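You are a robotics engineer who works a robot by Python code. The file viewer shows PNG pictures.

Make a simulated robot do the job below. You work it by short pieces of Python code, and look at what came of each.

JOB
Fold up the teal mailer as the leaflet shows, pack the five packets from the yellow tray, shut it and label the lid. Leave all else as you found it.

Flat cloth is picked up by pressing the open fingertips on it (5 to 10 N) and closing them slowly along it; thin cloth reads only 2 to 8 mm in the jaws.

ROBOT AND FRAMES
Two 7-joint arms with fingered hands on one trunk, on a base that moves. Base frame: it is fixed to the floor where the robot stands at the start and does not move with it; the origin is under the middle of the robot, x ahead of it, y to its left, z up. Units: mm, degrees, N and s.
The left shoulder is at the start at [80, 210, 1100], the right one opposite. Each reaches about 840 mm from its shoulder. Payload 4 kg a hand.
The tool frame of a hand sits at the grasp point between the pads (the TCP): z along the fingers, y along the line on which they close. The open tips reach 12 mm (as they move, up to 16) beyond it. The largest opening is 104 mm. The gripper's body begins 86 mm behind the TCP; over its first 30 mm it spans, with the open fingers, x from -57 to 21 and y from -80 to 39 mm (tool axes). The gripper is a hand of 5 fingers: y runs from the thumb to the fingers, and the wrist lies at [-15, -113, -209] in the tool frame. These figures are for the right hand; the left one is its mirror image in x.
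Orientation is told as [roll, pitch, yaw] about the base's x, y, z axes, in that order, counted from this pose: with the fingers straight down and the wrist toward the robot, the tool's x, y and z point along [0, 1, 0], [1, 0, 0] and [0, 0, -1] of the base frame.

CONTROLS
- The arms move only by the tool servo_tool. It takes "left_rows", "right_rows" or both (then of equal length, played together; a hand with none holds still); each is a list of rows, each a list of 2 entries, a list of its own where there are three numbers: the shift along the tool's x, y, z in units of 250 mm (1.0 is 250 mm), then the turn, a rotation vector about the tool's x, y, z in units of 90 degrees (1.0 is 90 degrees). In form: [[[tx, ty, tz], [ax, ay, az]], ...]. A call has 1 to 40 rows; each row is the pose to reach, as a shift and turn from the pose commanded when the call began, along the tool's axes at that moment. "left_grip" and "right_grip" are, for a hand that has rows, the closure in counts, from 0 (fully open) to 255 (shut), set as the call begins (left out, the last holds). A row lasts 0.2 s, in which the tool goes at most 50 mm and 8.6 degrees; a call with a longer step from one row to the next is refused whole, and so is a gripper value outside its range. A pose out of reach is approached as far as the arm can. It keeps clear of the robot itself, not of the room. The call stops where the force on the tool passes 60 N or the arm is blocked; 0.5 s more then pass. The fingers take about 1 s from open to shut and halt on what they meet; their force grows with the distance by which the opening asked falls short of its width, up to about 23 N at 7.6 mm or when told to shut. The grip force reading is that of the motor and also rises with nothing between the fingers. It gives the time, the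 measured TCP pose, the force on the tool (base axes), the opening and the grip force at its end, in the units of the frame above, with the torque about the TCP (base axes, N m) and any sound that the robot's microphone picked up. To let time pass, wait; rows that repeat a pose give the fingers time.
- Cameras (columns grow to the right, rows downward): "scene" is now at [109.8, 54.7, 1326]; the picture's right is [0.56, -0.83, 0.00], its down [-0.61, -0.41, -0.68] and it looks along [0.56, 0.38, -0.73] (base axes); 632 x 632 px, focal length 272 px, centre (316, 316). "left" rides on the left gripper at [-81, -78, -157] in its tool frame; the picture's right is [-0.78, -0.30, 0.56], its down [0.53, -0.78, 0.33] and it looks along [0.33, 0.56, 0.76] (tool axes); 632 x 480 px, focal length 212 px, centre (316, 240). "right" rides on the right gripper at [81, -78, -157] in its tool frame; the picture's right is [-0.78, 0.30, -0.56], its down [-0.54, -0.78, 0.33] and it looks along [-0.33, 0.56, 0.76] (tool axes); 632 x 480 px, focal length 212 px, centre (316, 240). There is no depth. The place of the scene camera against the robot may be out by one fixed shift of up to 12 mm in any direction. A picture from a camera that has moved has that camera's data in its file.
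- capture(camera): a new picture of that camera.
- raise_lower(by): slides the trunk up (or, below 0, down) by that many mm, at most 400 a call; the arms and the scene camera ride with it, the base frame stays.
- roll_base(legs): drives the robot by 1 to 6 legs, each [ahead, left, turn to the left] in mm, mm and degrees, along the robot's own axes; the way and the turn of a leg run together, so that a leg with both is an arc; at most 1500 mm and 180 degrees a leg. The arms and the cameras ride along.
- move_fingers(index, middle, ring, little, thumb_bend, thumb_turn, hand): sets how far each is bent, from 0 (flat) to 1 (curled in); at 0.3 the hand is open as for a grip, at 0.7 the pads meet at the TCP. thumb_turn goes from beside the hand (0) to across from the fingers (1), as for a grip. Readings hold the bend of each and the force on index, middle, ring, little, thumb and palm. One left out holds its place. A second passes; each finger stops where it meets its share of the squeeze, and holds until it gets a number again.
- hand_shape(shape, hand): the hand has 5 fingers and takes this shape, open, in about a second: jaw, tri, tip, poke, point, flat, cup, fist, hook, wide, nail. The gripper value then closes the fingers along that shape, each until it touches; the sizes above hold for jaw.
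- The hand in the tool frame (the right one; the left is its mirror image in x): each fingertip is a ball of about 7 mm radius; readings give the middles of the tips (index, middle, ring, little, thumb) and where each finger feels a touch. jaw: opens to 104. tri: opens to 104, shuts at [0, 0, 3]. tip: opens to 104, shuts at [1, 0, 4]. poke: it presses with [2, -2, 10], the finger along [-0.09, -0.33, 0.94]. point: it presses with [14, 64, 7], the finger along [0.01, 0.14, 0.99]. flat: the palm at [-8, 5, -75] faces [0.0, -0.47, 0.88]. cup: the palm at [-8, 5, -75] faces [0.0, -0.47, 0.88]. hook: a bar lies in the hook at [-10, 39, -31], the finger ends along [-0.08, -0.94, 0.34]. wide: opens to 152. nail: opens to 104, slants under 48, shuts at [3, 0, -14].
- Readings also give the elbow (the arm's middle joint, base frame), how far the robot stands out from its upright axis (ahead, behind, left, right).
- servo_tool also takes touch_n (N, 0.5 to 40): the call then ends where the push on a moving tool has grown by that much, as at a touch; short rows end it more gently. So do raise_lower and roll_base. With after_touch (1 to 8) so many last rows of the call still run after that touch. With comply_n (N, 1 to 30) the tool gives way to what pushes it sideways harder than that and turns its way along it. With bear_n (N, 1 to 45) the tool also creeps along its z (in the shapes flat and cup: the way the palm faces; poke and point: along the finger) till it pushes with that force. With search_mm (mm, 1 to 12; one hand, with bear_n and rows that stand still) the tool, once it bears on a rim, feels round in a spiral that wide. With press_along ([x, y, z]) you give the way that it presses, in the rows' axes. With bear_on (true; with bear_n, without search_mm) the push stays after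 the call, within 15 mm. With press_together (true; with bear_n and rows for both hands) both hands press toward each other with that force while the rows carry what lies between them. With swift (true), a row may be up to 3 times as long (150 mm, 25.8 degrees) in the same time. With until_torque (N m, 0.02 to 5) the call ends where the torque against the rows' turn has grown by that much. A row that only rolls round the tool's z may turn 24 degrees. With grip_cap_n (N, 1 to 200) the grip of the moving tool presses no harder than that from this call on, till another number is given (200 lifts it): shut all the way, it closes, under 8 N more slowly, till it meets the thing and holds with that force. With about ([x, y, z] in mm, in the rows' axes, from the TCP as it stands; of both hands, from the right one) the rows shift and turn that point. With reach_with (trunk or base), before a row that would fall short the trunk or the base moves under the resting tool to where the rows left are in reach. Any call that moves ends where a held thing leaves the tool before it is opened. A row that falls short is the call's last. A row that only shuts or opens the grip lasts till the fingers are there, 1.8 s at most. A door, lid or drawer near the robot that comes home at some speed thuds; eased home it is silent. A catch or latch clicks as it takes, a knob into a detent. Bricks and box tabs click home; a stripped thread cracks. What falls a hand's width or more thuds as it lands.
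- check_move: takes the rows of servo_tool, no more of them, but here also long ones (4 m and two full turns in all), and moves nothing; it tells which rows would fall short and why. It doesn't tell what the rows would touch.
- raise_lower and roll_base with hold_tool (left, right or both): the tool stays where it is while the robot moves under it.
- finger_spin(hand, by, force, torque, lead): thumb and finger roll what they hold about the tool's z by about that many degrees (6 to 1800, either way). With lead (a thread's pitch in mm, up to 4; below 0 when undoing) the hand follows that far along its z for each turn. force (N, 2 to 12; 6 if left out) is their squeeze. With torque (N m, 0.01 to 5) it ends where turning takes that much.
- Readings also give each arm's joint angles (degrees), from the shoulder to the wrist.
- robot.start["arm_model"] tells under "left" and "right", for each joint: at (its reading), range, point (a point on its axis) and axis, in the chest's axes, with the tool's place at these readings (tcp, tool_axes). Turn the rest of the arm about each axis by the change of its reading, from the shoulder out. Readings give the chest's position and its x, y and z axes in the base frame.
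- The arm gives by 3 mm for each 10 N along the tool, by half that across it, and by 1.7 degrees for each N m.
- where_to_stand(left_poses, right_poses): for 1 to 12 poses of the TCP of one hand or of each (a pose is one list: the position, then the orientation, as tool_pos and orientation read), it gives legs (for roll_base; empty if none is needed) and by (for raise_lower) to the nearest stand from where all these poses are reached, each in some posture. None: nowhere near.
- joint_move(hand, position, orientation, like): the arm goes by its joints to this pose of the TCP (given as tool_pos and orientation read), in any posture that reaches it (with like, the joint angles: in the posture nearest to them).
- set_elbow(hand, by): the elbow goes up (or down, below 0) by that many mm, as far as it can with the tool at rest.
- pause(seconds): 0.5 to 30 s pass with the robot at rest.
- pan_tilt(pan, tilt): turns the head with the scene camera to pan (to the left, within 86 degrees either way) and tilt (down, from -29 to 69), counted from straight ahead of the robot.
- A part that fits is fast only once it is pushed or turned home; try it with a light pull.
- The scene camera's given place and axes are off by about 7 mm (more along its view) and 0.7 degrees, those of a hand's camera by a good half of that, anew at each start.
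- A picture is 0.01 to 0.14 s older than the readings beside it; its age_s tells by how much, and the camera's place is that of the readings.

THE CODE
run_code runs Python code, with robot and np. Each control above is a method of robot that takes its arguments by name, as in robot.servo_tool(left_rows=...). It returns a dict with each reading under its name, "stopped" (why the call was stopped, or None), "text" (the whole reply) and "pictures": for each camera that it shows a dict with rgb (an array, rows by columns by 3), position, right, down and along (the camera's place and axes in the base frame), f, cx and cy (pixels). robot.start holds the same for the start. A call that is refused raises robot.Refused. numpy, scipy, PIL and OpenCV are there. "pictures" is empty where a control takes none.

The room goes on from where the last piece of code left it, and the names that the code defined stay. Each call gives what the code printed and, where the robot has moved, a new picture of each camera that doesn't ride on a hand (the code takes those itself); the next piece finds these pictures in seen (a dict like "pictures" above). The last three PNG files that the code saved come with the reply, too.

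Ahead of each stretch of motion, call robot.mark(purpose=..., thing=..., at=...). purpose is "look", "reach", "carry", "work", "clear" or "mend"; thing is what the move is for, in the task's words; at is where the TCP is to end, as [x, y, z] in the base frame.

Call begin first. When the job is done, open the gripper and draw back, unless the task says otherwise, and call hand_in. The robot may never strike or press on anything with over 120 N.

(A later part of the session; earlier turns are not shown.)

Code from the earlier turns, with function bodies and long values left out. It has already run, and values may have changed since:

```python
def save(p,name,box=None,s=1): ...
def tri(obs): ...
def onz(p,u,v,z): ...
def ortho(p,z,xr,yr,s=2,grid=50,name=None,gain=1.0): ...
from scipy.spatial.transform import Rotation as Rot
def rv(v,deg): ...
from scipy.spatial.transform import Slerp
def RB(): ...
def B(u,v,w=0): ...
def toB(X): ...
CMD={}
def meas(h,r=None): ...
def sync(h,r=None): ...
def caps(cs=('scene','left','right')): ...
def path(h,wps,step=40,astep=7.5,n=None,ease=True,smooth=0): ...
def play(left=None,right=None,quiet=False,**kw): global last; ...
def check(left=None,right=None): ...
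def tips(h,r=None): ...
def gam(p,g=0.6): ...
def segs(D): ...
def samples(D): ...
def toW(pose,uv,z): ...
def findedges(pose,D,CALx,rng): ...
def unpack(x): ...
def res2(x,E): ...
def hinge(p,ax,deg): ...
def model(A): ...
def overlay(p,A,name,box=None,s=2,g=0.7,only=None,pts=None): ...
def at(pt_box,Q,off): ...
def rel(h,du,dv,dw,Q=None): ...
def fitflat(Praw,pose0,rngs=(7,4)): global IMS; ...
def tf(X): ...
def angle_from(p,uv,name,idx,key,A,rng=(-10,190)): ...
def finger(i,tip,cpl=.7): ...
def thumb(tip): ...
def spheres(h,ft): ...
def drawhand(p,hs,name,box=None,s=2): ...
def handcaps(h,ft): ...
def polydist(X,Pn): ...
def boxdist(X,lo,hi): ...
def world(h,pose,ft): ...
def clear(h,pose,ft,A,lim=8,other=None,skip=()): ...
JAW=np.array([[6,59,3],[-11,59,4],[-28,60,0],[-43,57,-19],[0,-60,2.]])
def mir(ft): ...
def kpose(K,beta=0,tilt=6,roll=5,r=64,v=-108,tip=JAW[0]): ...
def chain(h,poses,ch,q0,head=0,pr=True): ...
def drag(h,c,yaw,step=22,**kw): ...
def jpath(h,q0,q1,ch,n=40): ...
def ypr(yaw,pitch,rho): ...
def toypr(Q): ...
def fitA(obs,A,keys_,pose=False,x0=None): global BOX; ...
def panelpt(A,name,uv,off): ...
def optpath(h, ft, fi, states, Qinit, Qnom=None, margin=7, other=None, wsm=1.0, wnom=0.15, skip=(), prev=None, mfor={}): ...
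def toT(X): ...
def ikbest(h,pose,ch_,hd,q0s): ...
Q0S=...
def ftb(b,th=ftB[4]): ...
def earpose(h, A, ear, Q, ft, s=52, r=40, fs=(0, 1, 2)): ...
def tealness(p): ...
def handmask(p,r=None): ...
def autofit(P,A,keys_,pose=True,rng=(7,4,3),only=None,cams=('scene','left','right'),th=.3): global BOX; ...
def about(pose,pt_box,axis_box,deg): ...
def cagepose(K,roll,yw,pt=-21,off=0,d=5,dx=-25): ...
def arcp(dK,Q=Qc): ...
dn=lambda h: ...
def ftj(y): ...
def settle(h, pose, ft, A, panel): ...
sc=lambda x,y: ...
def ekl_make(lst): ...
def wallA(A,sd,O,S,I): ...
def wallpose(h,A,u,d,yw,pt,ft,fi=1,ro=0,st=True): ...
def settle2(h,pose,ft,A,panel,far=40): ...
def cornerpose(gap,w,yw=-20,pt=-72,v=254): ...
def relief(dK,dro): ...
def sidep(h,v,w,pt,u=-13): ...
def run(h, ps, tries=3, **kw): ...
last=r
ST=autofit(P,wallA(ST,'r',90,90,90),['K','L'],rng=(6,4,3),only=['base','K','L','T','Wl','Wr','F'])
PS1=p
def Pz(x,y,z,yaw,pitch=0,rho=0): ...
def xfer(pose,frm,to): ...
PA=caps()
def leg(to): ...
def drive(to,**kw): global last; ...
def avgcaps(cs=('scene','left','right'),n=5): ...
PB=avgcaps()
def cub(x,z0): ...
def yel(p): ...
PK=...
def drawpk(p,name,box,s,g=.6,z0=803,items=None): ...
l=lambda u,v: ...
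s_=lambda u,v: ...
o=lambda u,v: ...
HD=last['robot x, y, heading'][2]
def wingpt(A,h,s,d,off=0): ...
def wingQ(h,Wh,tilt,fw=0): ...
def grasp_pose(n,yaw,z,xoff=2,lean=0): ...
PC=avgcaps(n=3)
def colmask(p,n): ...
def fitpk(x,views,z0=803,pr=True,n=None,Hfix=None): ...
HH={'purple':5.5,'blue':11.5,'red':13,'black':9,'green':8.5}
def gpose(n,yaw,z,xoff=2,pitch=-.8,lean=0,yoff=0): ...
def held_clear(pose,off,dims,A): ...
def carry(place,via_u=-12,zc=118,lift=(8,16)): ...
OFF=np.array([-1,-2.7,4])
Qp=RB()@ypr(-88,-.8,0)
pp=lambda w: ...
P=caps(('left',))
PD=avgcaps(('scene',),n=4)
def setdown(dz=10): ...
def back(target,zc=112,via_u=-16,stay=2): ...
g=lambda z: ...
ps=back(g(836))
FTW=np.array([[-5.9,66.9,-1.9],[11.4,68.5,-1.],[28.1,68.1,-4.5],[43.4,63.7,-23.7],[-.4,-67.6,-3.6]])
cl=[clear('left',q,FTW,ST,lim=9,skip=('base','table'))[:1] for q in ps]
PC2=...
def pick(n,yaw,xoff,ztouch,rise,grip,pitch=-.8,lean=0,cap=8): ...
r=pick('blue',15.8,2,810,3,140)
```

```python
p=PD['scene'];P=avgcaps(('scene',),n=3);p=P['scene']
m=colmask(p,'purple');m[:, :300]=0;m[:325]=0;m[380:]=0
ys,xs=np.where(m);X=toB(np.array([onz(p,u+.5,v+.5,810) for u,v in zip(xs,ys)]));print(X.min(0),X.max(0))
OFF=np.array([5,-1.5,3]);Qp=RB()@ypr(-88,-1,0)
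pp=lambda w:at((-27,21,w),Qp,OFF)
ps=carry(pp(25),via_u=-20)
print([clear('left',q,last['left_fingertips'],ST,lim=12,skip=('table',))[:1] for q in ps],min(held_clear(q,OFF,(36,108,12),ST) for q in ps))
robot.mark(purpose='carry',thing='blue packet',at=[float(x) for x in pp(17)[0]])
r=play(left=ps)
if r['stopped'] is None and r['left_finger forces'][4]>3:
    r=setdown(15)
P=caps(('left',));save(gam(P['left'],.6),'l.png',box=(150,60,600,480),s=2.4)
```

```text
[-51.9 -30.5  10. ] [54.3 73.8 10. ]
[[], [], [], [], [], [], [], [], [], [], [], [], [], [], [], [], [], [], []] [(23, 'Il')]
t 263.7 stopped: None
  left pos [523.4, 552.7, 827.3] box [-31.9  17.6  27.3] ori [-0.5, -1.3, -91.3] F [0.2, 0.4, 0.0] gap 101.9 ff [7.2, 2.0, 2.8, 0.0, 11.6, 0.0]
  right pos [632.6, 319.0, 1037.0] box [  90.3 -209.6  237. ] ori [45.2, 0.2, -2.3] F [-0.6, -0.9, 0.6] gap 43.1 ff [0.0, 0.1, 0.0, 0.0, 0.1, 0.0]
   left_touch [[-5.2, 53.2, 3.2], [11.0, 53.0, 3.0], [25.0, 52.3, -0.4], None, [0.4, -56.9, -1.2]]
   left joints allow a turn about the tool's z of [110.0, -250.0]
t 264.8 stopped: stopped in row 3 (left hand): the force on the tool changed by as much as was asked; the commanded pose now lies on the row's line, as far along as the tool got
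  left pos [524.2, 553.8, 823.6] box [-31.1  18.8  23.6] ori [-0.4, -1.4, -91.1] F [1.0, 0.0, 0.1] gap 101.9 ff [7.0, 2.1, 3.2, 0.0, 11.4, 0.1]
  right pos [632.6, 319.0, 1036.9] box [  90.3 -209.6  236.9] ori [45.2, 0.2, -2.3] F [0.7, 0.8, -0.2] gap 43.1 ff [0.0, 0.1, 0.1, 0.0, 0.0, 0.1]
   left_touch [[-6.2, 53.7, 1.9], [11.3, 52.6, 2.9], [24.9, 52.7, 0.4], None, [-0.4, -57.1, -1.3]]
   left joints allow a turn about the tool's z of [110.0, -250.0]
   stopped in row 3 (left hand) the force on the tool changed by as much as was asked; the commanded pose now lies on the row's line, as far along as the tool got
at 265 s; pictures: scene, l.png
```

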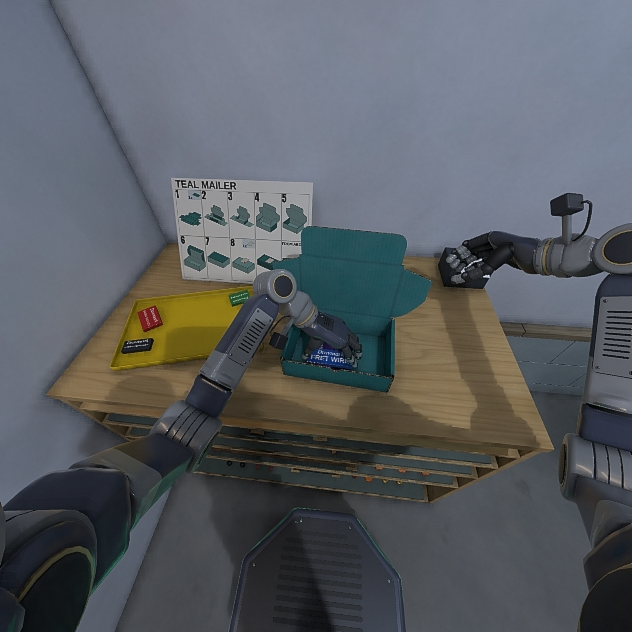

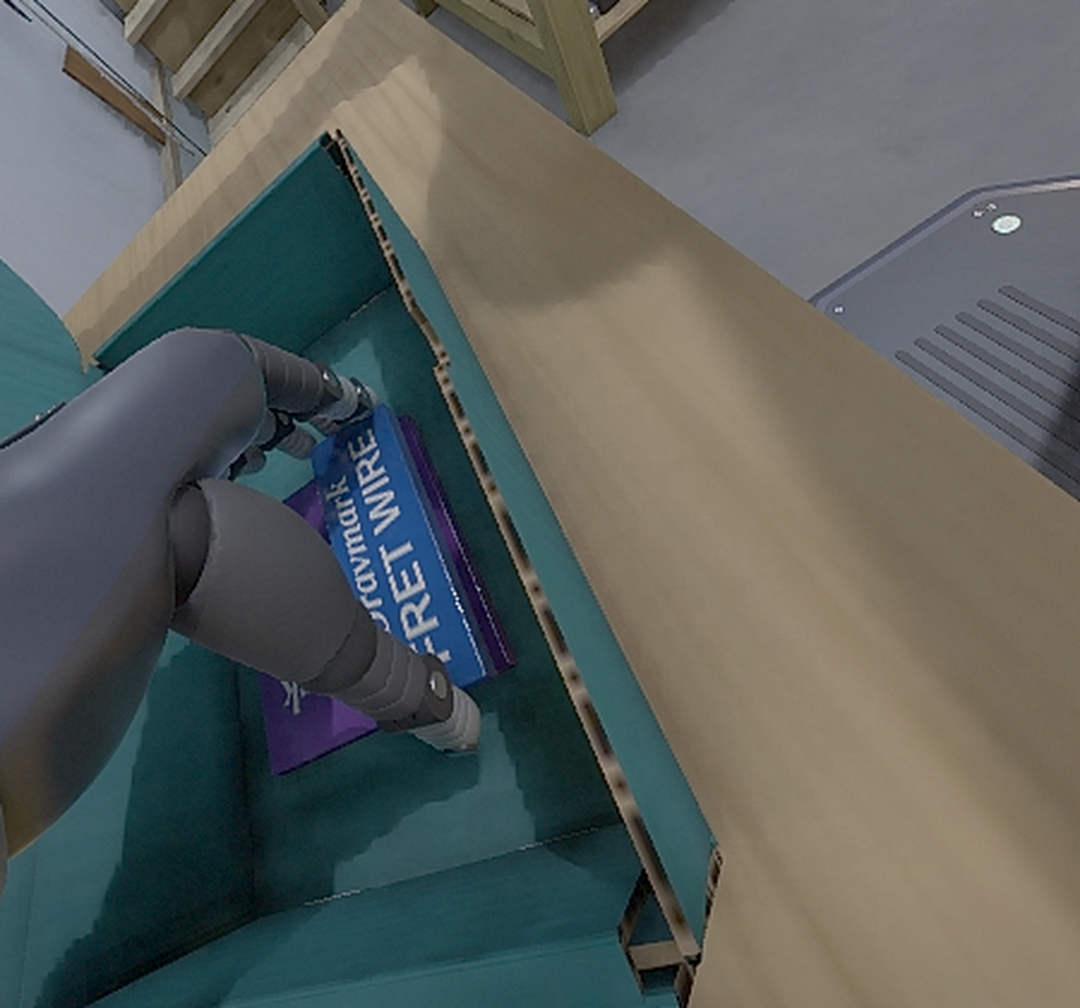

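```python
HH.update(red=15,black=11,green=10)
g=lambda z:gpose('red',41.3,z,xoff=4)
ps=back(g(840))
cl=[clear('left',q,FTW,ST,lim=9,skip=('base','table'))[:1] for q in ps];print(cl,len(ps))
print('max y of hand',world('left',g(815),FTW)[0][:,1].max())
robot.mark(purpose='reach',thing='red packet',at=[float(x) for x in g(813)[0]])
r=play(left=ps,left_grip=50);print(r['left_elbow'])
PC3=avgcaps(n=3)
```

```text
[[], [], [], [], [], [], [], [], [], [], [], [], [], [], [], [], [], [], [], [], [], []] 22
max y of hand 1149.2768736078483
t 271.1 stopped: None
  left pos [603.3, 1075.4, 842.6] box [ 18.5 544.   42.6] ori [0.1, -0.9, 41.5] F [0.0, 0.2, 0.1] gap 122.9 ff [0.0, 0.0, 0.1, 0.1, 0.0, 0.0]
  right pos [631.5, 320.0, 1037.6] box [  89.2 -208.6  237.6] ori [45.1, 0.0, -2.3] F [0.0, 0.1, 0.3] gap 43.1 ff [0.0, 0.0, 0.0, 0.1, 0.0, 0.0]
   left joints allow a turn about the tool's z of [80.0, -80.0]
[262.2, 868.8, 940.5]
at 271 s; pictures: scene
```

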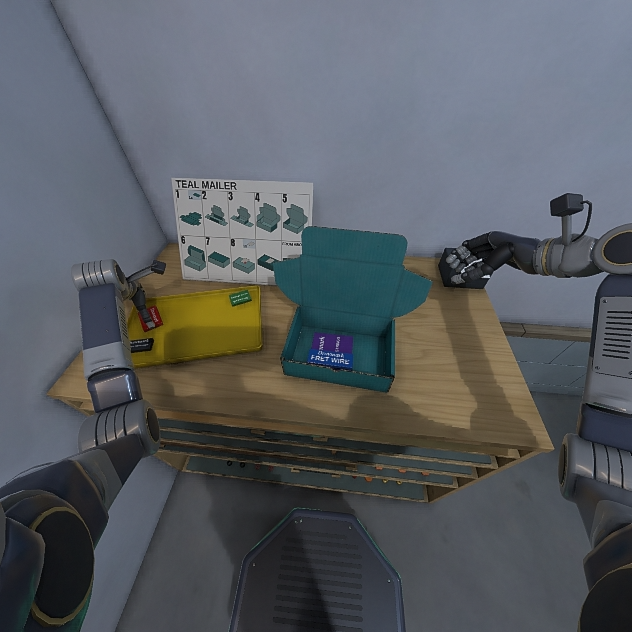

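```python
drawpk(PC3['left'],'a.png',(200,150,480,430),3.8,z0=804)
ortho(PC3['left'],817,(430,720),(980,1230),s=3.6,name='b.png',gain=2)
```

```text
at 271 s; pictures: a.png, b.png
```

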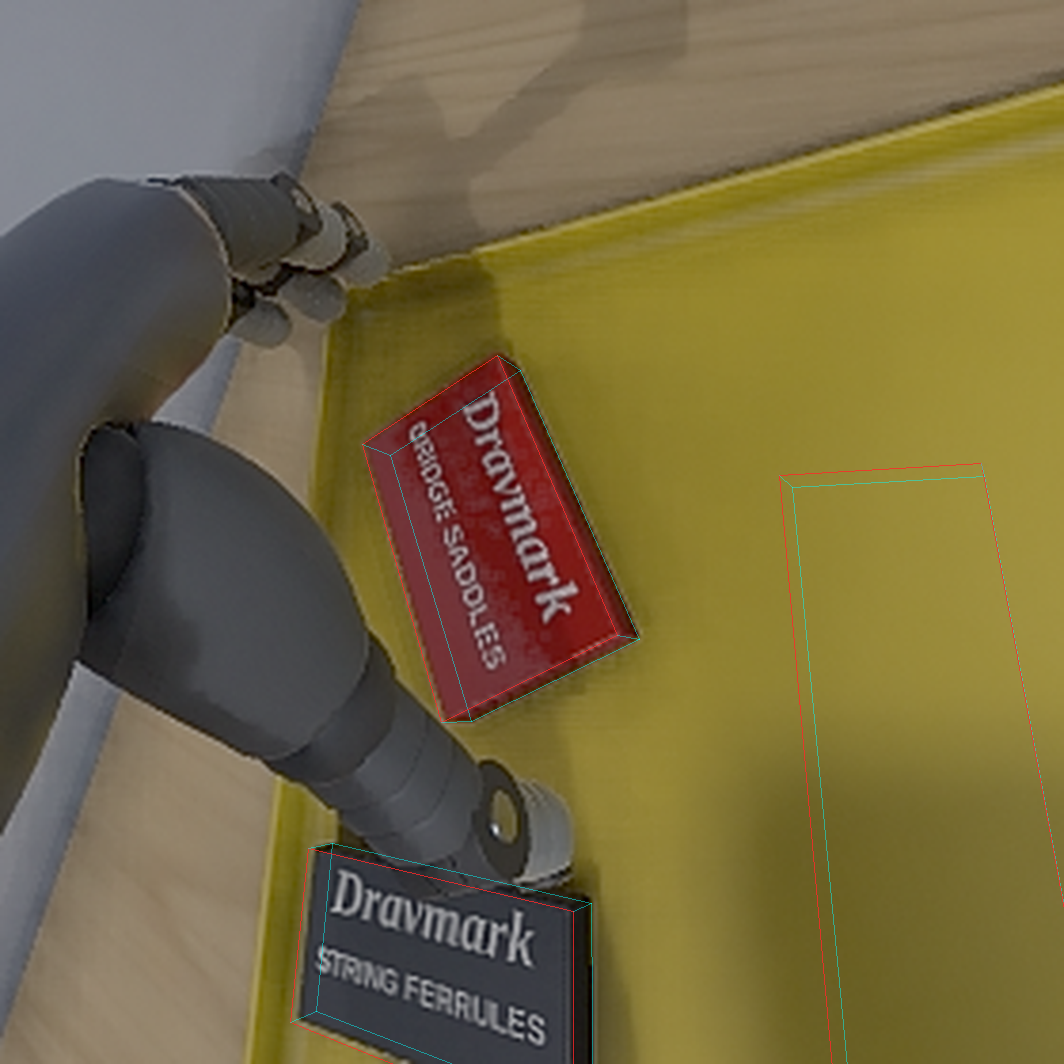

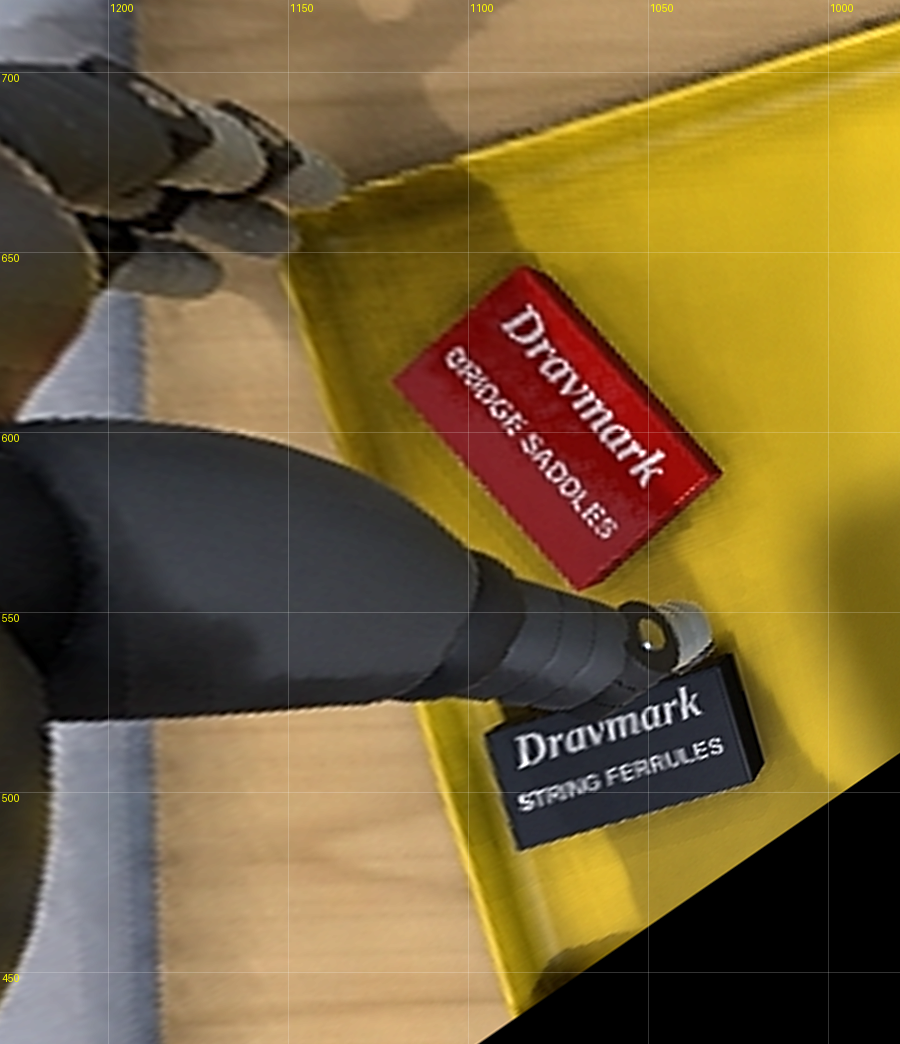

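```python
def pick(n,yaw,xoff,ztouch,rise,grip,pre=None,pitch=-.5,lean=0,cap=8,yoff=0):
    g=lambda z:gpose(n,yaw,z,xoff=xoff,pitch=pitch,lean=lean,yoff=yoff)
    sync('left')
    robot.mark(purpose='reach',thing=n+' packet',at=[float(x) for x in g(ztouch+rise)[0]])
    kw={} if pre is None else dict(left_grip=pre)
    r=play(left=[g(ztouch+d) for d in(18,6,2,-1,-4)],touch_n=2,**kw)
    z=r['left_tool_pos'][2];print('touch z',z,'target',g(z)[0],r['left_fingertips'])
    if abs(z-ztouch)>3.5: return None
    sync('left');p0,Q0=CMD['left']
    r=play(left=[(p0+[0,0,d],Q0) for d in(rise*.7,rise,rise)],left_grip=grip,grip_cap_n=cap,bear_n=3)
    print(r['left_fingertips'],r['left_grasp_force']);return r
r=pick('red',41.3,4,814.5,0,190,pre=108)
```

```text
t 273.2 stopped: stopped in row 5 (left hand): the force on the tool changed by as much as was asked; the commanded pose now lies on the row's line, as far along as the tool got
  left pos [602.8, 1076.2, 814.8] box [ 18.  544.8  14.8] ori [0.1, -0.7, 41.0] F [0.1, 0.2, 0.6] gap 89.3 ff [0.0, 0.1, 0.1, 0.1, 0.5, 0.1]
  right pos [631.7, 320.1, 1037.5] box [  89.3 -208.5  237.5] ori [45.1, 0.0, -2.3] F [0.8, -0.5, -0.8] gap 43.1 ff [0.0, 0.0, 0.0, 0.0, 0.0, 0.0]
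   left_touch [None, None, None, None, [-0.1, -51.8, 10.5]]
   left joints allow a turn about the tool's z of [70.0, -70.0]
   stopped in row 5 (left hand) the force on the tool changed by as much as was asked; the commanded pose now lies on the row's line, as far along as the tool got
touch z 814.8 target [ 603.1 1074.9  814.8] [[-5.6, 51.3, 4.0], [11.4, 51.5, 4.1], [28.1, 52.3, -0.2], [41.6, 49.3, -14.8], [0.2, -50.7, 3.4]]
t 274.7 stopped: None
  left pos [602.3, 1075.7, 814.9] box [ 17.5 544.2  14.9] ori [0.2, -0.7, 40.8] F [-1.2, -0.2, 3.3] gap 76.5 ff [3.6, 3.7, 0.7, 0.1, 8.3, 0.0]
  right pos [631.4, 319.6, 1037.5] box [  89.1 -209.   237.5] ori [45.1, 0.0, -2.3] F [0.1, 0.6, 0.0] gap 43.1 ff [0.0, 0.0, 0.0, 0.0, 0.0, 0.0]
   left_mean force [-0.32, -0.43, 3.14]
   left_touch [[-5.3, 39.5, 3.2], [9.7, 40.6, 7.5], [27.7, 38.1, 0.6], None, [-1.1, -42.6, 4.8]]
   right_mean force [0.22, -0.4, 0.43]
   left joints allow a turn about the tool's z of [70.0, -70.0]
[[-6.6, 44.5, 3.8], [11.1, 44.3, 3.5], [27.4, 44.0, -0.5], [42.4, 37.2, -10.5], [-0.4, -46.8, 3.1]] 7.8
at 275 s; pictures: scene
```

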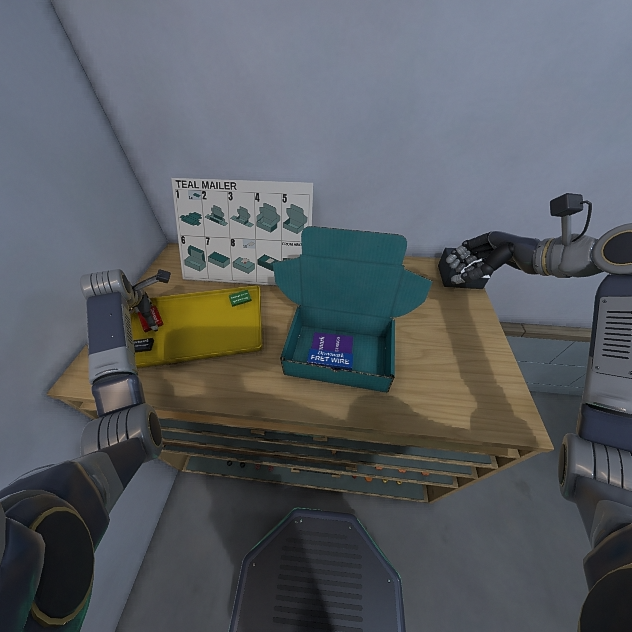

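```python
ST['F']=86
OTH=lambda:('right',meas('right'),last['right_fingertips'])
OFF=np.array([3,-1.5,3]);Qp=RB()@ypr(-2,-.6,0)
pp=lambda w:at((6,-67,w),Qp,OFF)
ps=carry(pp(17),via_u=-12)
cl=[clear('left',q,last['left_fingertips'],ST,lim=12,skip=('table','base'),other=OTH())[:1] for q in ps+[pp(9)]];print(cl,min(held_clear(q,OFF,(49,77,15),ST) for q in ps),len(ps))
print(clear('left',pp(9),mir(ftj(51)),ST,lim=12,skip=('table','base')))
c=check(left=ps)
```

```text
[[], [], [], [], [], [], [], [], [], [], [], [], [], [], [], [], [], [], [], [(12, 'f1.0', 'L')], [(11, 'f1.0', 'K')], [(10, 'f1.0', 'K')]] [(16, 'Ir')] 21
[(7, 'f1.1', 'K'), (9, 'f0.1', 'K'), (9, 'f1.0', 'K'), (9, 'f1.2', 'K'), (9, 'f2.1', 'K'), (10, 'f0.2', 'K'), (10, 'f2.2', 'K')]
every row is in reach
left fingertips at the last pose, as now bent (base frame): [[603.0, 453.0, 817.0], [604.0, 470.0, 817.0], [606.0, 487.0, 821.0], [601.0, 501.0, 832.0], [513.0, 467.0, 817.0]]
at 275 s; pictures: scene
```

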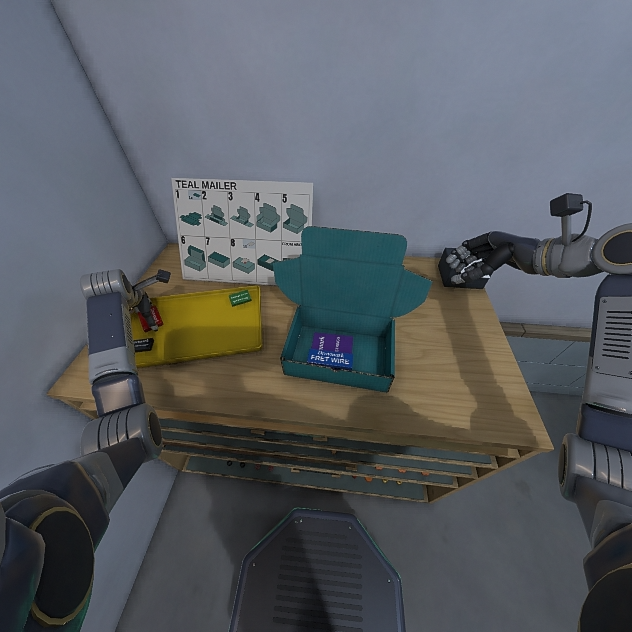

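```python
pp=lambda w:at((2,-67,w),Qp,OFF)
ps=carry(pp(17),via_u=-14)
robot.mark(purpose='carry',thing='red packet',at=[float(x) for x in pp(10)[0]])
r=play(left=ps)
if r['stopped'] is None and r['left_finger forces'][4]>3:
    r=setdown(12)
P=caps(('left',));save(gam(P['left'],.6),'l.png',box=(150,60,600,480),s=2.4)
```

```text
t 279.9 stopped: None
  left pos [553.5, 462.1, 819.0] box [  3.3 -71.1  19. ] ori [-0.2, -0.4, -5.0] F [0.6, -0.3, -1.2] gap 75.7 ff [3.7, 2.5, 1.1, 0.0, 7.3, 0.0]
  right pos [633.1, 318.0, 1037.0] box [  90.9 -210.5  237. ] ori [45.2, 0.1, -2.3] F [0.3, -0.4, -0.8] gap 43.1 ff [0.0, 0.1, 0.0, 0.1, 0.0, 0.0]
   left_touch [[-6.0, 39.5, 4.4], [9.5, 38.5, 3.4], [26.6, 38.8, 0.3], None, [1.1, -41.0, 2.7]]
   left joints allow a turn about the tool's z of [130.0, -90.0]
t 281.2 stopped: stopped in row 4 (left hand): the force on the tool changed by as much as was asked; the commanded pose now lies on the row's line, as far along as the tool got
  left pos [552.9, 462.7, 814.8] box [  2.7 -70.6  14.8] ori [-0.2, -0.4, -5.0] F [-1.1, 0.1, 0.1] gap 74.5 ff [3.7, 2.6, 1.0, 0.0, 7.3, 0.0]
  right pos [633.2, 318.0, 1036.9] box [  91.  -210.5  236.9] ori [45.2, 0.1, -2.3] F [0.3, 0.2, -0.2] gap 43.1 ff [0.0, 0.1, 0.0, 0.0, 0.0, 0.0]
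   left_touch [[-5.7, 39.6, 4.3], [10.2, 39.3, 4.4], [27.1, 38.4, -0.1], None, [0.3, -40.6, 2.5]]
   left joints allow a turn about the tool's z of [130.0, -90.0]
   stopped in row 4 (left hand) the force on the tool changed by as much as was asked; the commanded pose now lies on the row's line, as far along as the tool got
at 281 s; pictures: scene, l.png
```

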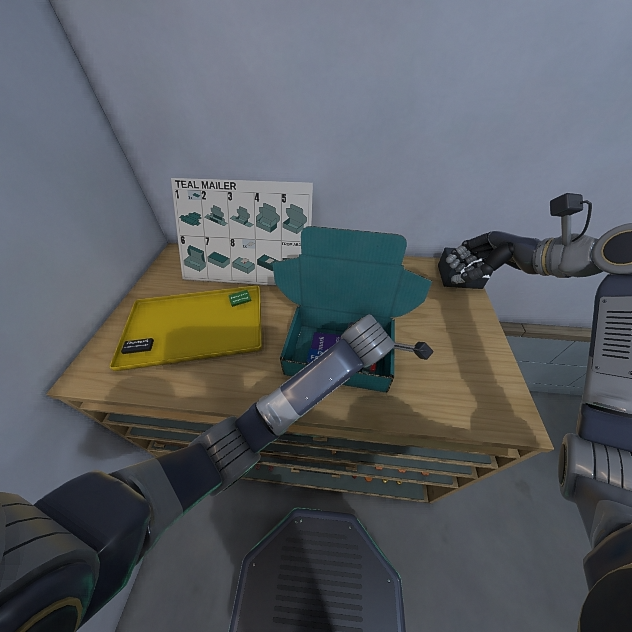

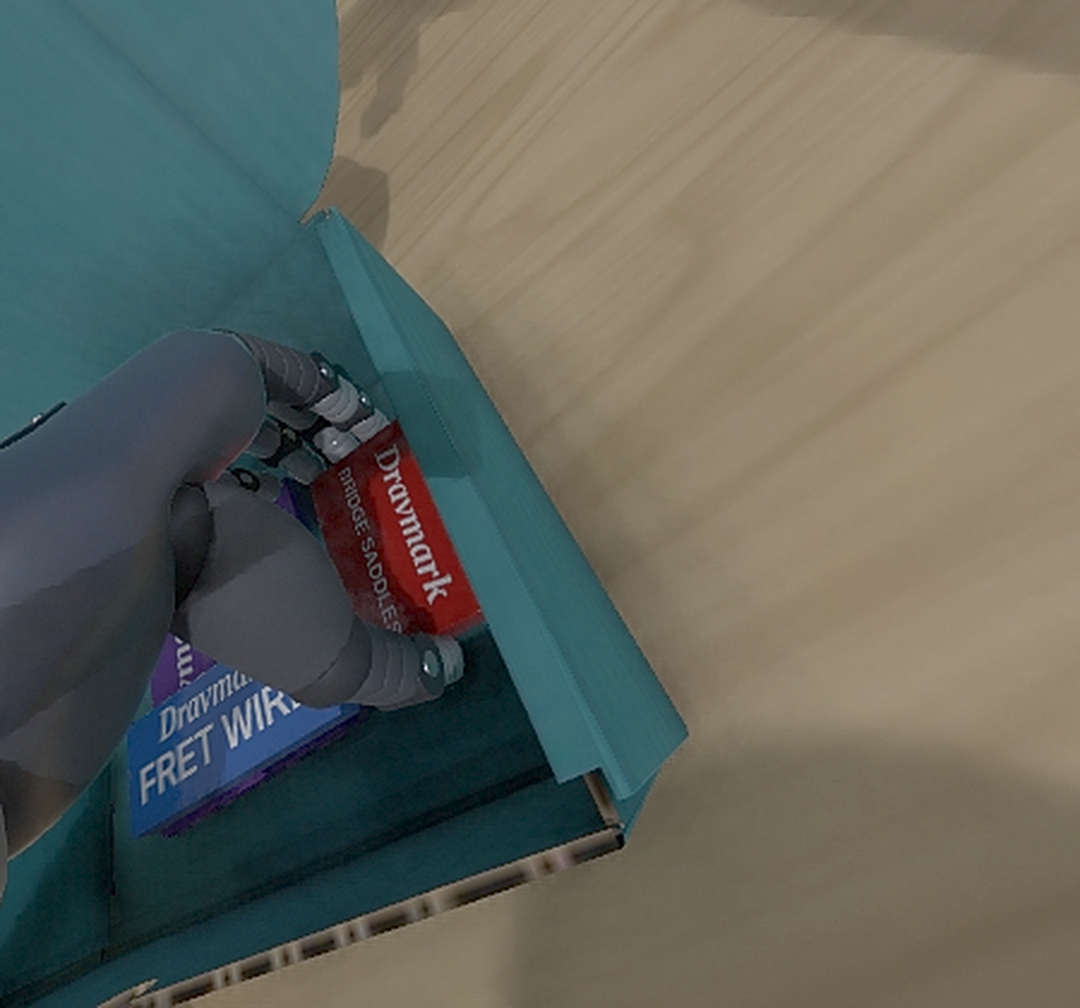

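```python
g=lambda z:gpose('black',16.2,z,xoff=3,pitch=-.5)
ps=back(g(838),via_u=-18)
cl=[clear('left',q,mir(ftj(51)),ST,lim=9,skip=('base','table'))[:1] for q in ps];print(cl,len(ps))
robot.mark(purpose='reach',thing='black packet',at=[float(x) for x in g(815)[0]])
r=play(left=ps,left_grip=110);print(r['left_elbow'])
PC4=avgcaps(n=3)
PK['black']=fitpk(PK['black'],[(PC4['left'],6),(PC3['left'],1),(PC2['left'],1)],z0=804,n='black',Hfix=10)
drawpk(PC4['left'],'a.png',(200,150,480,430),3.8,z0=804)
```

```text
[[], [], [], [], [], [], [], [], [], [], [], [], [], [], [], [], [], [], []] 19
t 287.0 stopped: None
  left pos [511.1, 1060.2, 835.0] box [-72.7 523.6  35. ] ori [-0.2, -0.8, 16.2] F [-0.4, -1.0, 0.8] gap 83.3 ff [0.0, 0.0, 0.1, 0.1, 0.0, 0.0]
  right pos [631.4, 320.2, 1037.4] box [  89.  -208.4  237.4] ori [45.1, 0.0, -2.3] F [0.3, 1.1, -0.2] gap 43.1 ff [0.0, 0.0, 0.0, 0.0, 0.1, 0.0]
   left joints allow a turn about the tool's z of [90.0, -150.0]
[205.5, 852.0, 903.7]
[ 507.4 1058.9  106.5   69.7   34.9   10.1] n [67 76 63] sh [[0.0, -0.0], [-0.8, -1.8], [-0.4, 1.2]] err 0.1
at 287 s; pictures: scene, a.png
```

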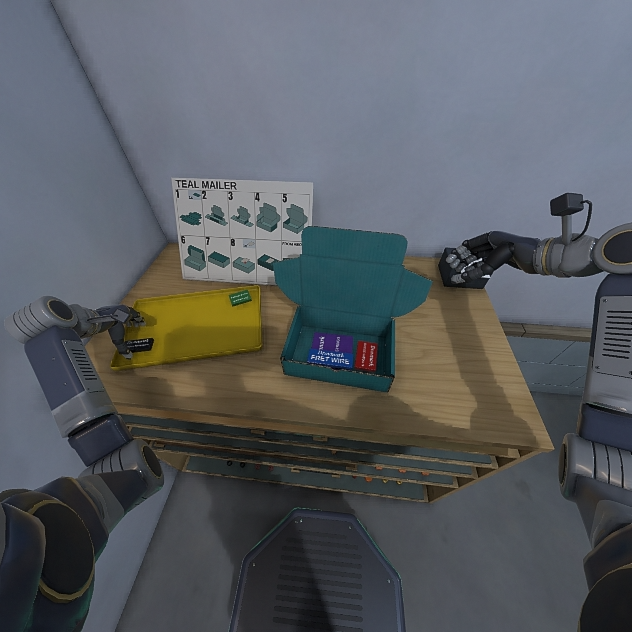

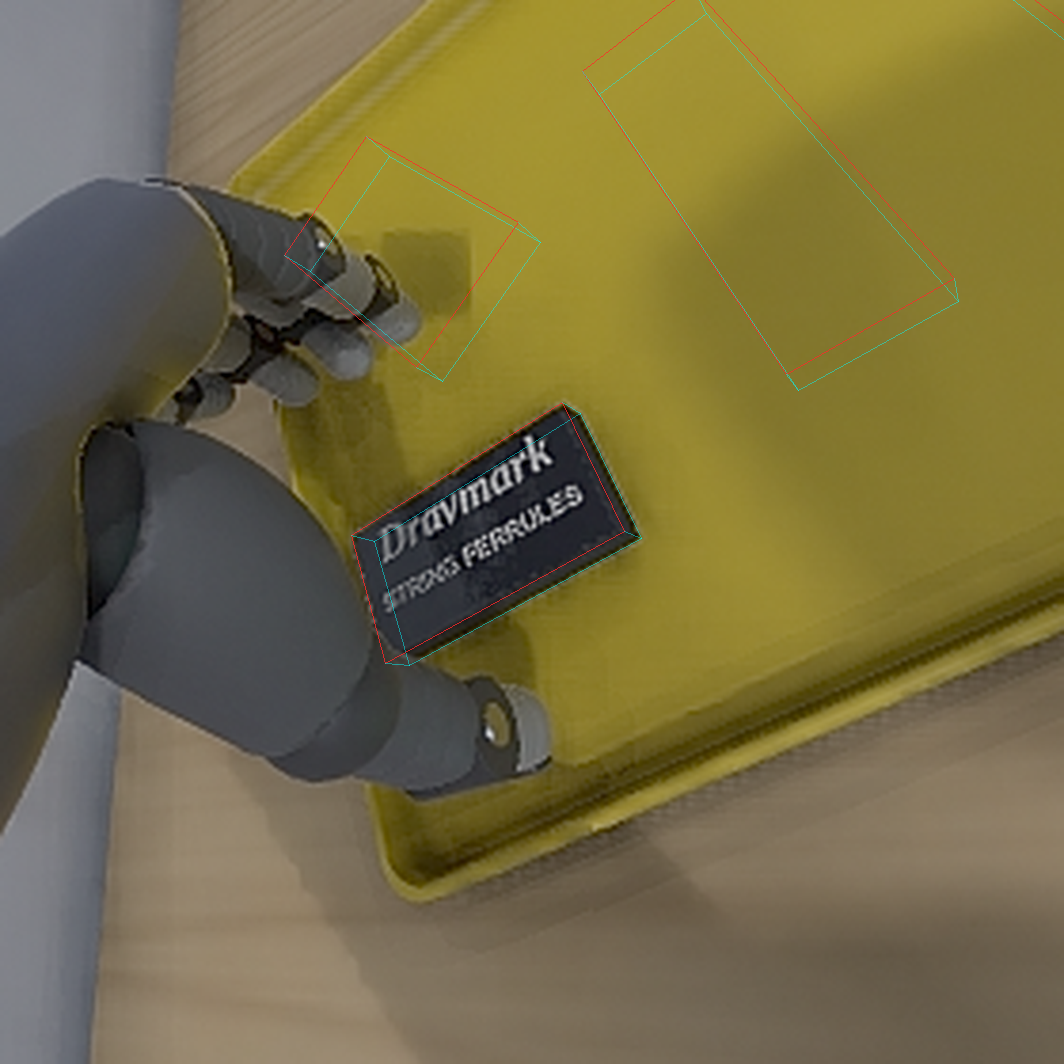

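```python
r=pick('black',16.4,3,815,0,245,pre=172)
p=PC4['scene']
for n,z in(('blue',824),('red',817),('purple',811)):
    m=colmask(p,n);m[:, :300]=0;m[:325]=0;m[372:]=0;m[:,382:]=0
    if n=='blue': a=np.asarray(p['rgb'],float);m&=a[...,2]>1.35*a[...,1]
    ys,xs=np.where(m);X=toB(np.array([onz(p,u+.5,v+.5,z) for u,v in zip(xs,ys)]));print(n,np.percentile(X,1,axis=0),np.percentile(X,99,axis=0))
OFF=np.array([3,-.5,3]);Qp=RB()@ypr(0,-.5,0)
pp=lambda w:at((-25,20,w),Qp,OFF)
ps=carry(pp(40),via_u=-16)
cl=[clear('left',q,last['left_fingertips'],ST,lim=12,skip=('table','base'),other=OTH())[:1] for q in ps+[pp(30)]];print(cl,min(held_clear(q,OFF,(70,35,11),ST) for q in ps),len(ps))
print(clear('left',pp(30),mir(ftj(31)),ST,lim=15,skip=('table','base')))
```

```text
t 289.0 stopped: stopped in row 5 (left hand): the force on the tool changed by as much as was asked; the commanded pose now lies on the row's line, as far along as the tool got
  left pos [508.7, 1053.3, 816.5] box [-74.7 516.6  16.5] ori [0.0, -0.2, 16.2] F [0.4, -0.5, 0.3] gap 49.4 ff [0.1, 0.0, 0.0, 0.1, 0.0, 0.1]
  right pos [631.4, 320.2, 1037.3] box [  89.  -208.4  237.3] ori [45.1, 0.0, -2.3] F [-0.1, -0.3, -0.1] gap 43.1 ff [0.0, 0.0, 0.0, 0.0, 0.1, 0.1]
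   left joints allow a turn about the tool's z of [90.0, -150.0]
   stopped in row 5 (left hand) the force on the tool changed by as much as was asked; the commanded pose now lies on the row's line, as far along as the tool got
touch z 816.5 target [ 508.3 1056.   816.5] [[-6.0, 32.0, 4.4], [11.1, 32.9, 3.9], [27.1, 33.0, -0.4], [42.1, 35.7, -11.6], [0.1, -32.5, 3.2]]
t 290.5 stopped: None
  left pos [508.6, 1053.4, 816.5] box [-74.8 516.7  16.5] ori [0.1, -0.4, 16.2] F [0.5, 0.5, 3.2] gap 29.5 ff [6.1, 1.7, 1.1, 0.0, 8.3, 0.1]
  right pos [631.2, 319.8, 1037.4] box [  88.9 -208.9  237.4] ori [45.1, 0.0, -2.3] F [-0.9, -0.8, -0.6] gap 43.1 ff [0.1, 0.0, 0.0, 0.1, 0.0, 0.1]
   left_mean force [-0.23, -0.39, 2.9]
   left_touch [[-6.6, 18.0, 7.4], [10.9, 16.2, 4.1], [27.1, 15.2, 0.5], None, [-1.1, -19.8, 4.4]]
   right_mean force [-0.28, 0.28, 0.21]
   left joints allow a turn about the tool's z of [90.0, -150.0]
[[-5.9, 20.7, 4.2], [10.7, 20.7, 3.8], [27.7, 21.5, 0.3], [43.1, 18.3, -12.0], [-1.6, -24.1, 3.1]] 8.3
blue [-54.9 -36.6  24. ] [45.4 74.2 24. ]
red [-44.3 -92.4  17. ] [ 38.  -42.3  17. ]
purple [ -0.4 -27.2  11. ] [51.6 72.  11. ]
[[], [], [], [], [], [], [], [], [], [], [], [], [], [], [], [], [], [(12, 't.1', 'F')], [(8, 't.0', 'F')]] [(31, 'Il')] 18
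[(6, 't.0', 'F'), (6, 't.1', 'F'), (8, 't.2', 'F')]
at 291 s; pictures: scene
```

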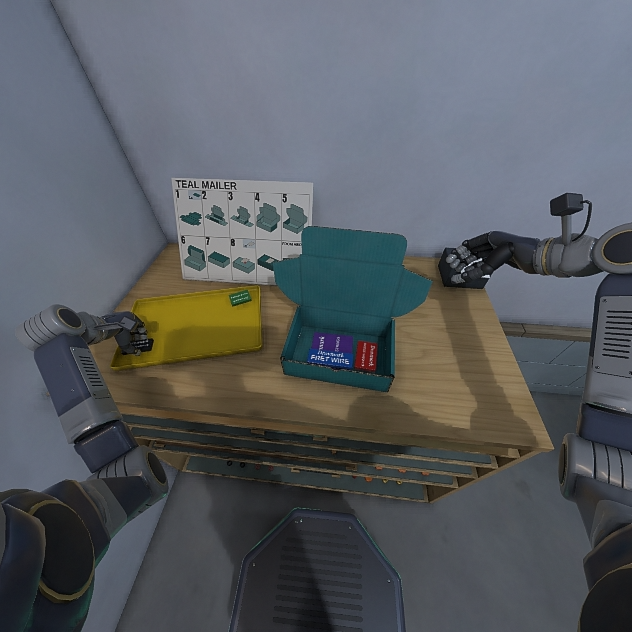

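```python
OFF=np.array([5,-1.5,3]);Qp=RB()@ypr(0,-.4,0)
pp=lambda w:at((-24,20,w),Qp,OFF)
ps=carry(pp(41),via_u=-16)
robot.mark(purpose='carry',thing='black packet',at=[float(x) for x in pp(32)[0]])
r=play(left=ps)
if r['stopped'] is None and r['left_finger forces'][4]>3:
    r=setdown(15)
P=caps(('left',));save(gam(P['left'],.6),'l.png',box=(150,60,600,480),s=2.4)
# green: candidates
PK['green']=fitpk(PK['green'],[(PC['left'],6),(PC2['left'],1.5),(PC4['left'],1)],z0=804,n='green',Hfix=9.5)
ortho(PC['left'],817,(640,800),(770,940),s=6,name='b.png',gain=2,grid=20)
for lean in(0,-8,-15,8,15):
    gp=gpose('green',-58.4,815,xoff=0,pitch=-.4,lean=lean)
    m,q,el=ikbest('left',gp,np.array(last['chest position']),HD,Q0S['left']);print(lean,round(m),q.round(),(gp[0]+gp[1]@[15,-113,-209]).round())
```

```text
t 295.2 stopped: None
  left pos [532.3, 550.2, 842.4] box [-22.8  15.6  42.4] ori [-0.1, -0.4, -3.2] F [-0.2, 0.0, -0.2] gap 30.2 ff [4.0, 1.7, 1.9, 0.0, 7.8, 0.0]
  right pos [632.0, 318.2, 1038.2] box [  89.8 -210.4  238.2] ori [45.2, 0.1, -2.2] F [-0.9, 0.1, 1.0] gap 43.1 ff [0.1, 0.0, 0.1, 0.0, 0.0, 0.0]
   left_touch [[-6.5, 16.0, 3.9], [11.3, 15.9, 3.5], [27.2, 14.7, 0.7], None, [-0.3, -18.9, 3.2]]
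   left joints allow a turn about the tool's z of [200.0, -150.0]
t 296.6 stopped: stopped in row 4 (left hand): the force on the tool changed by as much as was asked; the commanded pose now lies on the row's line, as far along as the tool got
  left pos [531.3, 550.6, 833.7] box [-23.9  16.   33.7] ori [-0.1, -0.4, -3.2] F [0.3, 0.6, 1.1] gap 29.5 ff [3.9, 1.7, 1.4, 0.1, 7.2, 0.1]
  right pos [632.0, 318.2, 1038.2] box [  89.8 -210.4  238.2] ori [45.2, 0.1, -2.2] F [-0.4, 0.5, 0.1] gap 43.1 ff [0.0, 0.0, 0.1, 0.1, 0.0, 0.1]
   left_touch [[-6.3, 15.6, 3.5], [10.7, 15.7, 2.9], [26.1, 14.9, 1.4], None, [0.2, -19.3, 3.3]]
   left joints allow a turn about the tool's z of [200.0, -150.0]
   stopped in row 4 (left hand) the force on the tool changed by as much as was asked; the commanded pose now lies on the row's line, as far along as the tool got
[711.5 848.8 121.7  59.   43.5   9.4] n [65 84 65] sh [[-0.0, 0.0], [0.3, -0.4], [-0.3, -0.4]] err 0.09
0 -12 [ 18.  76.  69.   2. -30. -72. -91.] [ 664.  954. 1023.]
-8 -30 [ 18.  77.  78.   2. -38. -74. -87.] [ 689.  969. 1019.]
-15 -46 [ 18.  77.  82.   2. -42. -77. -84.] [ 710.  982. 1012.]
8 14 [ 23.  70. -35.  16.  69. -69. -87.] [ 639.  939. 1023.]
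15 30 [ 29.  64. -45.  32.  73. -64. -82.] [ 618.  926. 1020.]
at 297 s; pictures: scene, l.png, b.png
```

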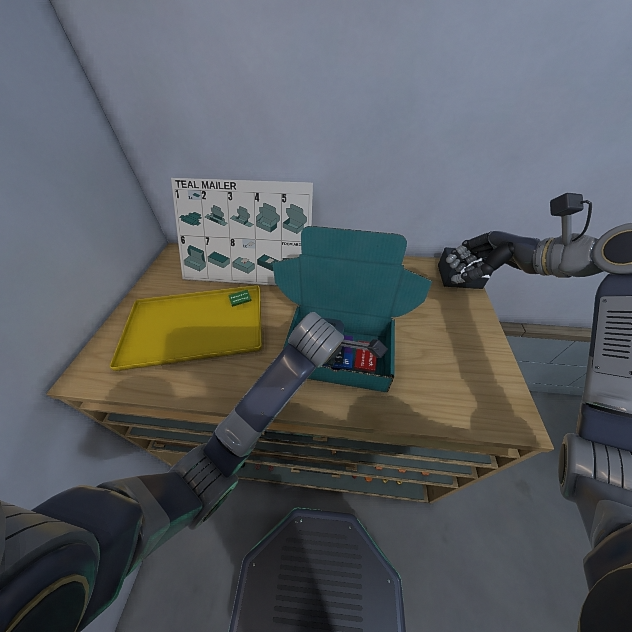

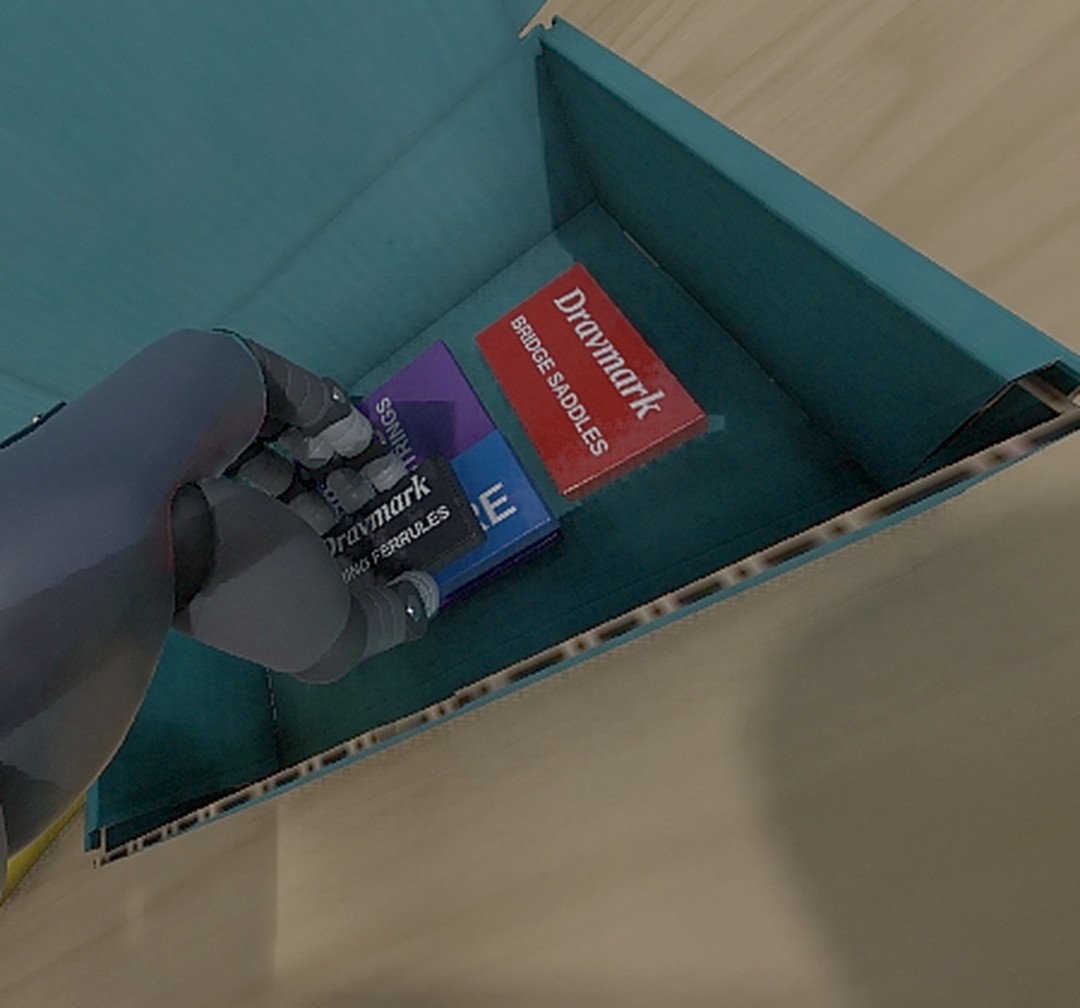

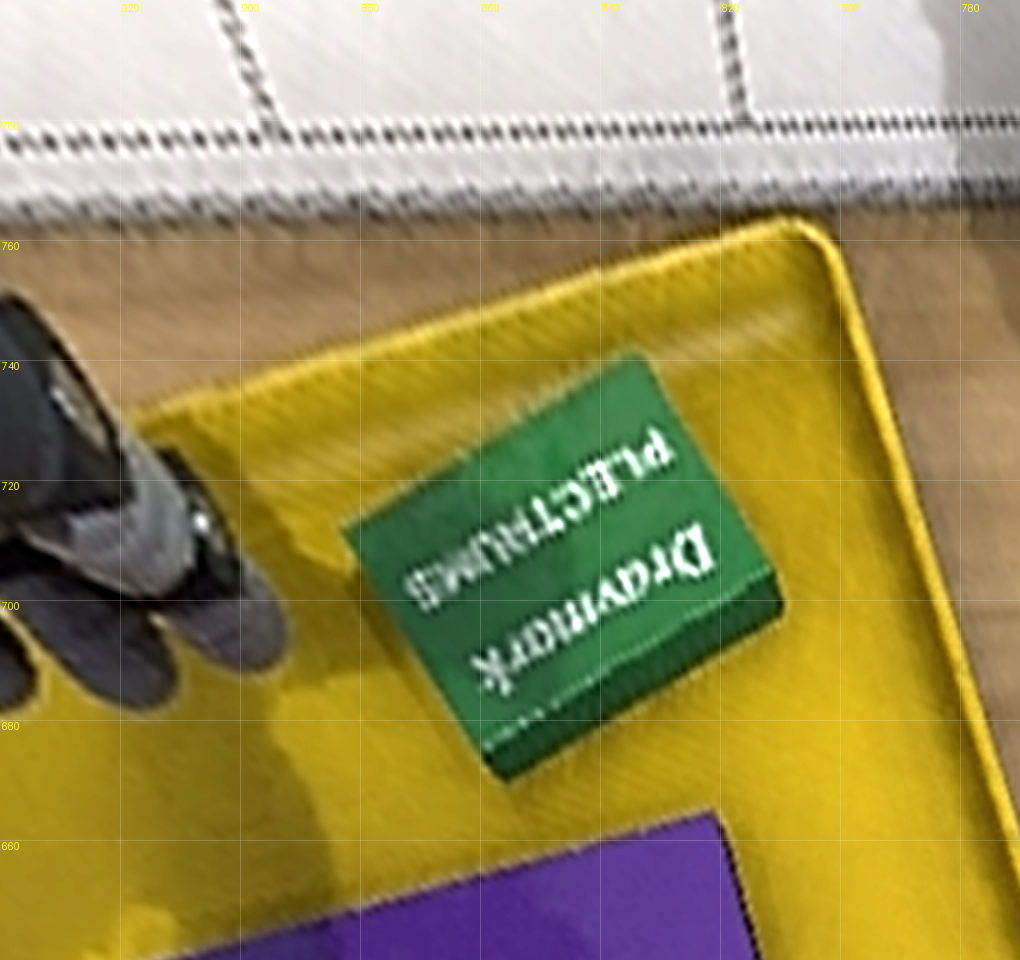

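```python
tl=tri([(PB['left'],149.5,106.5),(PB['scene'],60+311/2.8,100+215/2.8),(PA['left'],147.5,90)]);print(tl)
LF0=np.array([784,860,800.]);tv=tl[0]-LF0;ey=rv([0,0,1],1.5)@np.array([0,1.,0]);LFn=np.cross(tv,ey);LFn/=np.linalg.norm(LFn);LFn*=-np.sign(LFn[0]);print(LFn)
def leafclear(h,pose,ft):
    X,r_,N_=world(h,pose,ft);d=(X-LF0)@LFn-r_;d[(X[:,1]<620)|(X[:,2]>1100)]=999;return round(d.min()),N_[d.argmin()]
g=lambda z:gpose('green',-58.3,z,xoff=0,pitch=-.4,lean=10)
for z in(850,815): print(leafclear('left',g(z),mir(JAW)),leafclear('left',g(z),mir(ftj(42))))
def back2(target,zc=112,via_u=-16,stay=2):
    p0,Q0=CMD['left'];ps=[(p0+[0,0,.5*(i+1)],Q0) for i in range(stay)];CMD['left']=ps[-1]
    sl=Slerp([0,1],Rot.from_matrix([Q0,target[1]]));pb=toB(target[0]);b0=toB(p0)
    w=[(B(b0[0]+3,b0[1],zc-25),Q0),(B(via_u,b0[1]+40,zc),sl(.1).as_matrix()),(B(via_u+15,200,zc+3),sl(.5).as_matrix()),(B(60,285,zc-5),sl(.8).as_matrix()),target]
    ps+=path('left',w,smooth=1,astep=8,step=45);CMD['left']=(p0,Q0);return ps
ps=back2(g(846))
print([clear('left',q,mir(ftj(29)),ST,lim=14,skip=('base','table'))[:1] for q in ps],len(ps))
c=check(left=ps+[g(815)])
```

```text
(array([ 932.9, 1072.5, 1065.4]), array([1. , 0.4, 0.9]))
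[-0.9 -0.   0.5]
(37, np.str_('f2.2')) (43, np.str_('f2.2'))
(19, np.str_('f2.2')) (26, np.str_('f2.2'))
[[(8, 't.0', 'F')], [(8, 't.0', 'F')], [(12, 't.1', 'F')], [], [], [], [], [], [], [], [], [], [], []] 14
every row is in reach
left fingertips at the last pose, as now bent (base frame): [[720.0, 829.0, 812.0], [733.0, 837.0, 816.0], [745.0, 846.0, 821.0], [756.0, 855.0, 836.0], [700.0, 869.0, 814.0]]
at 297 s; pictures: scene
```

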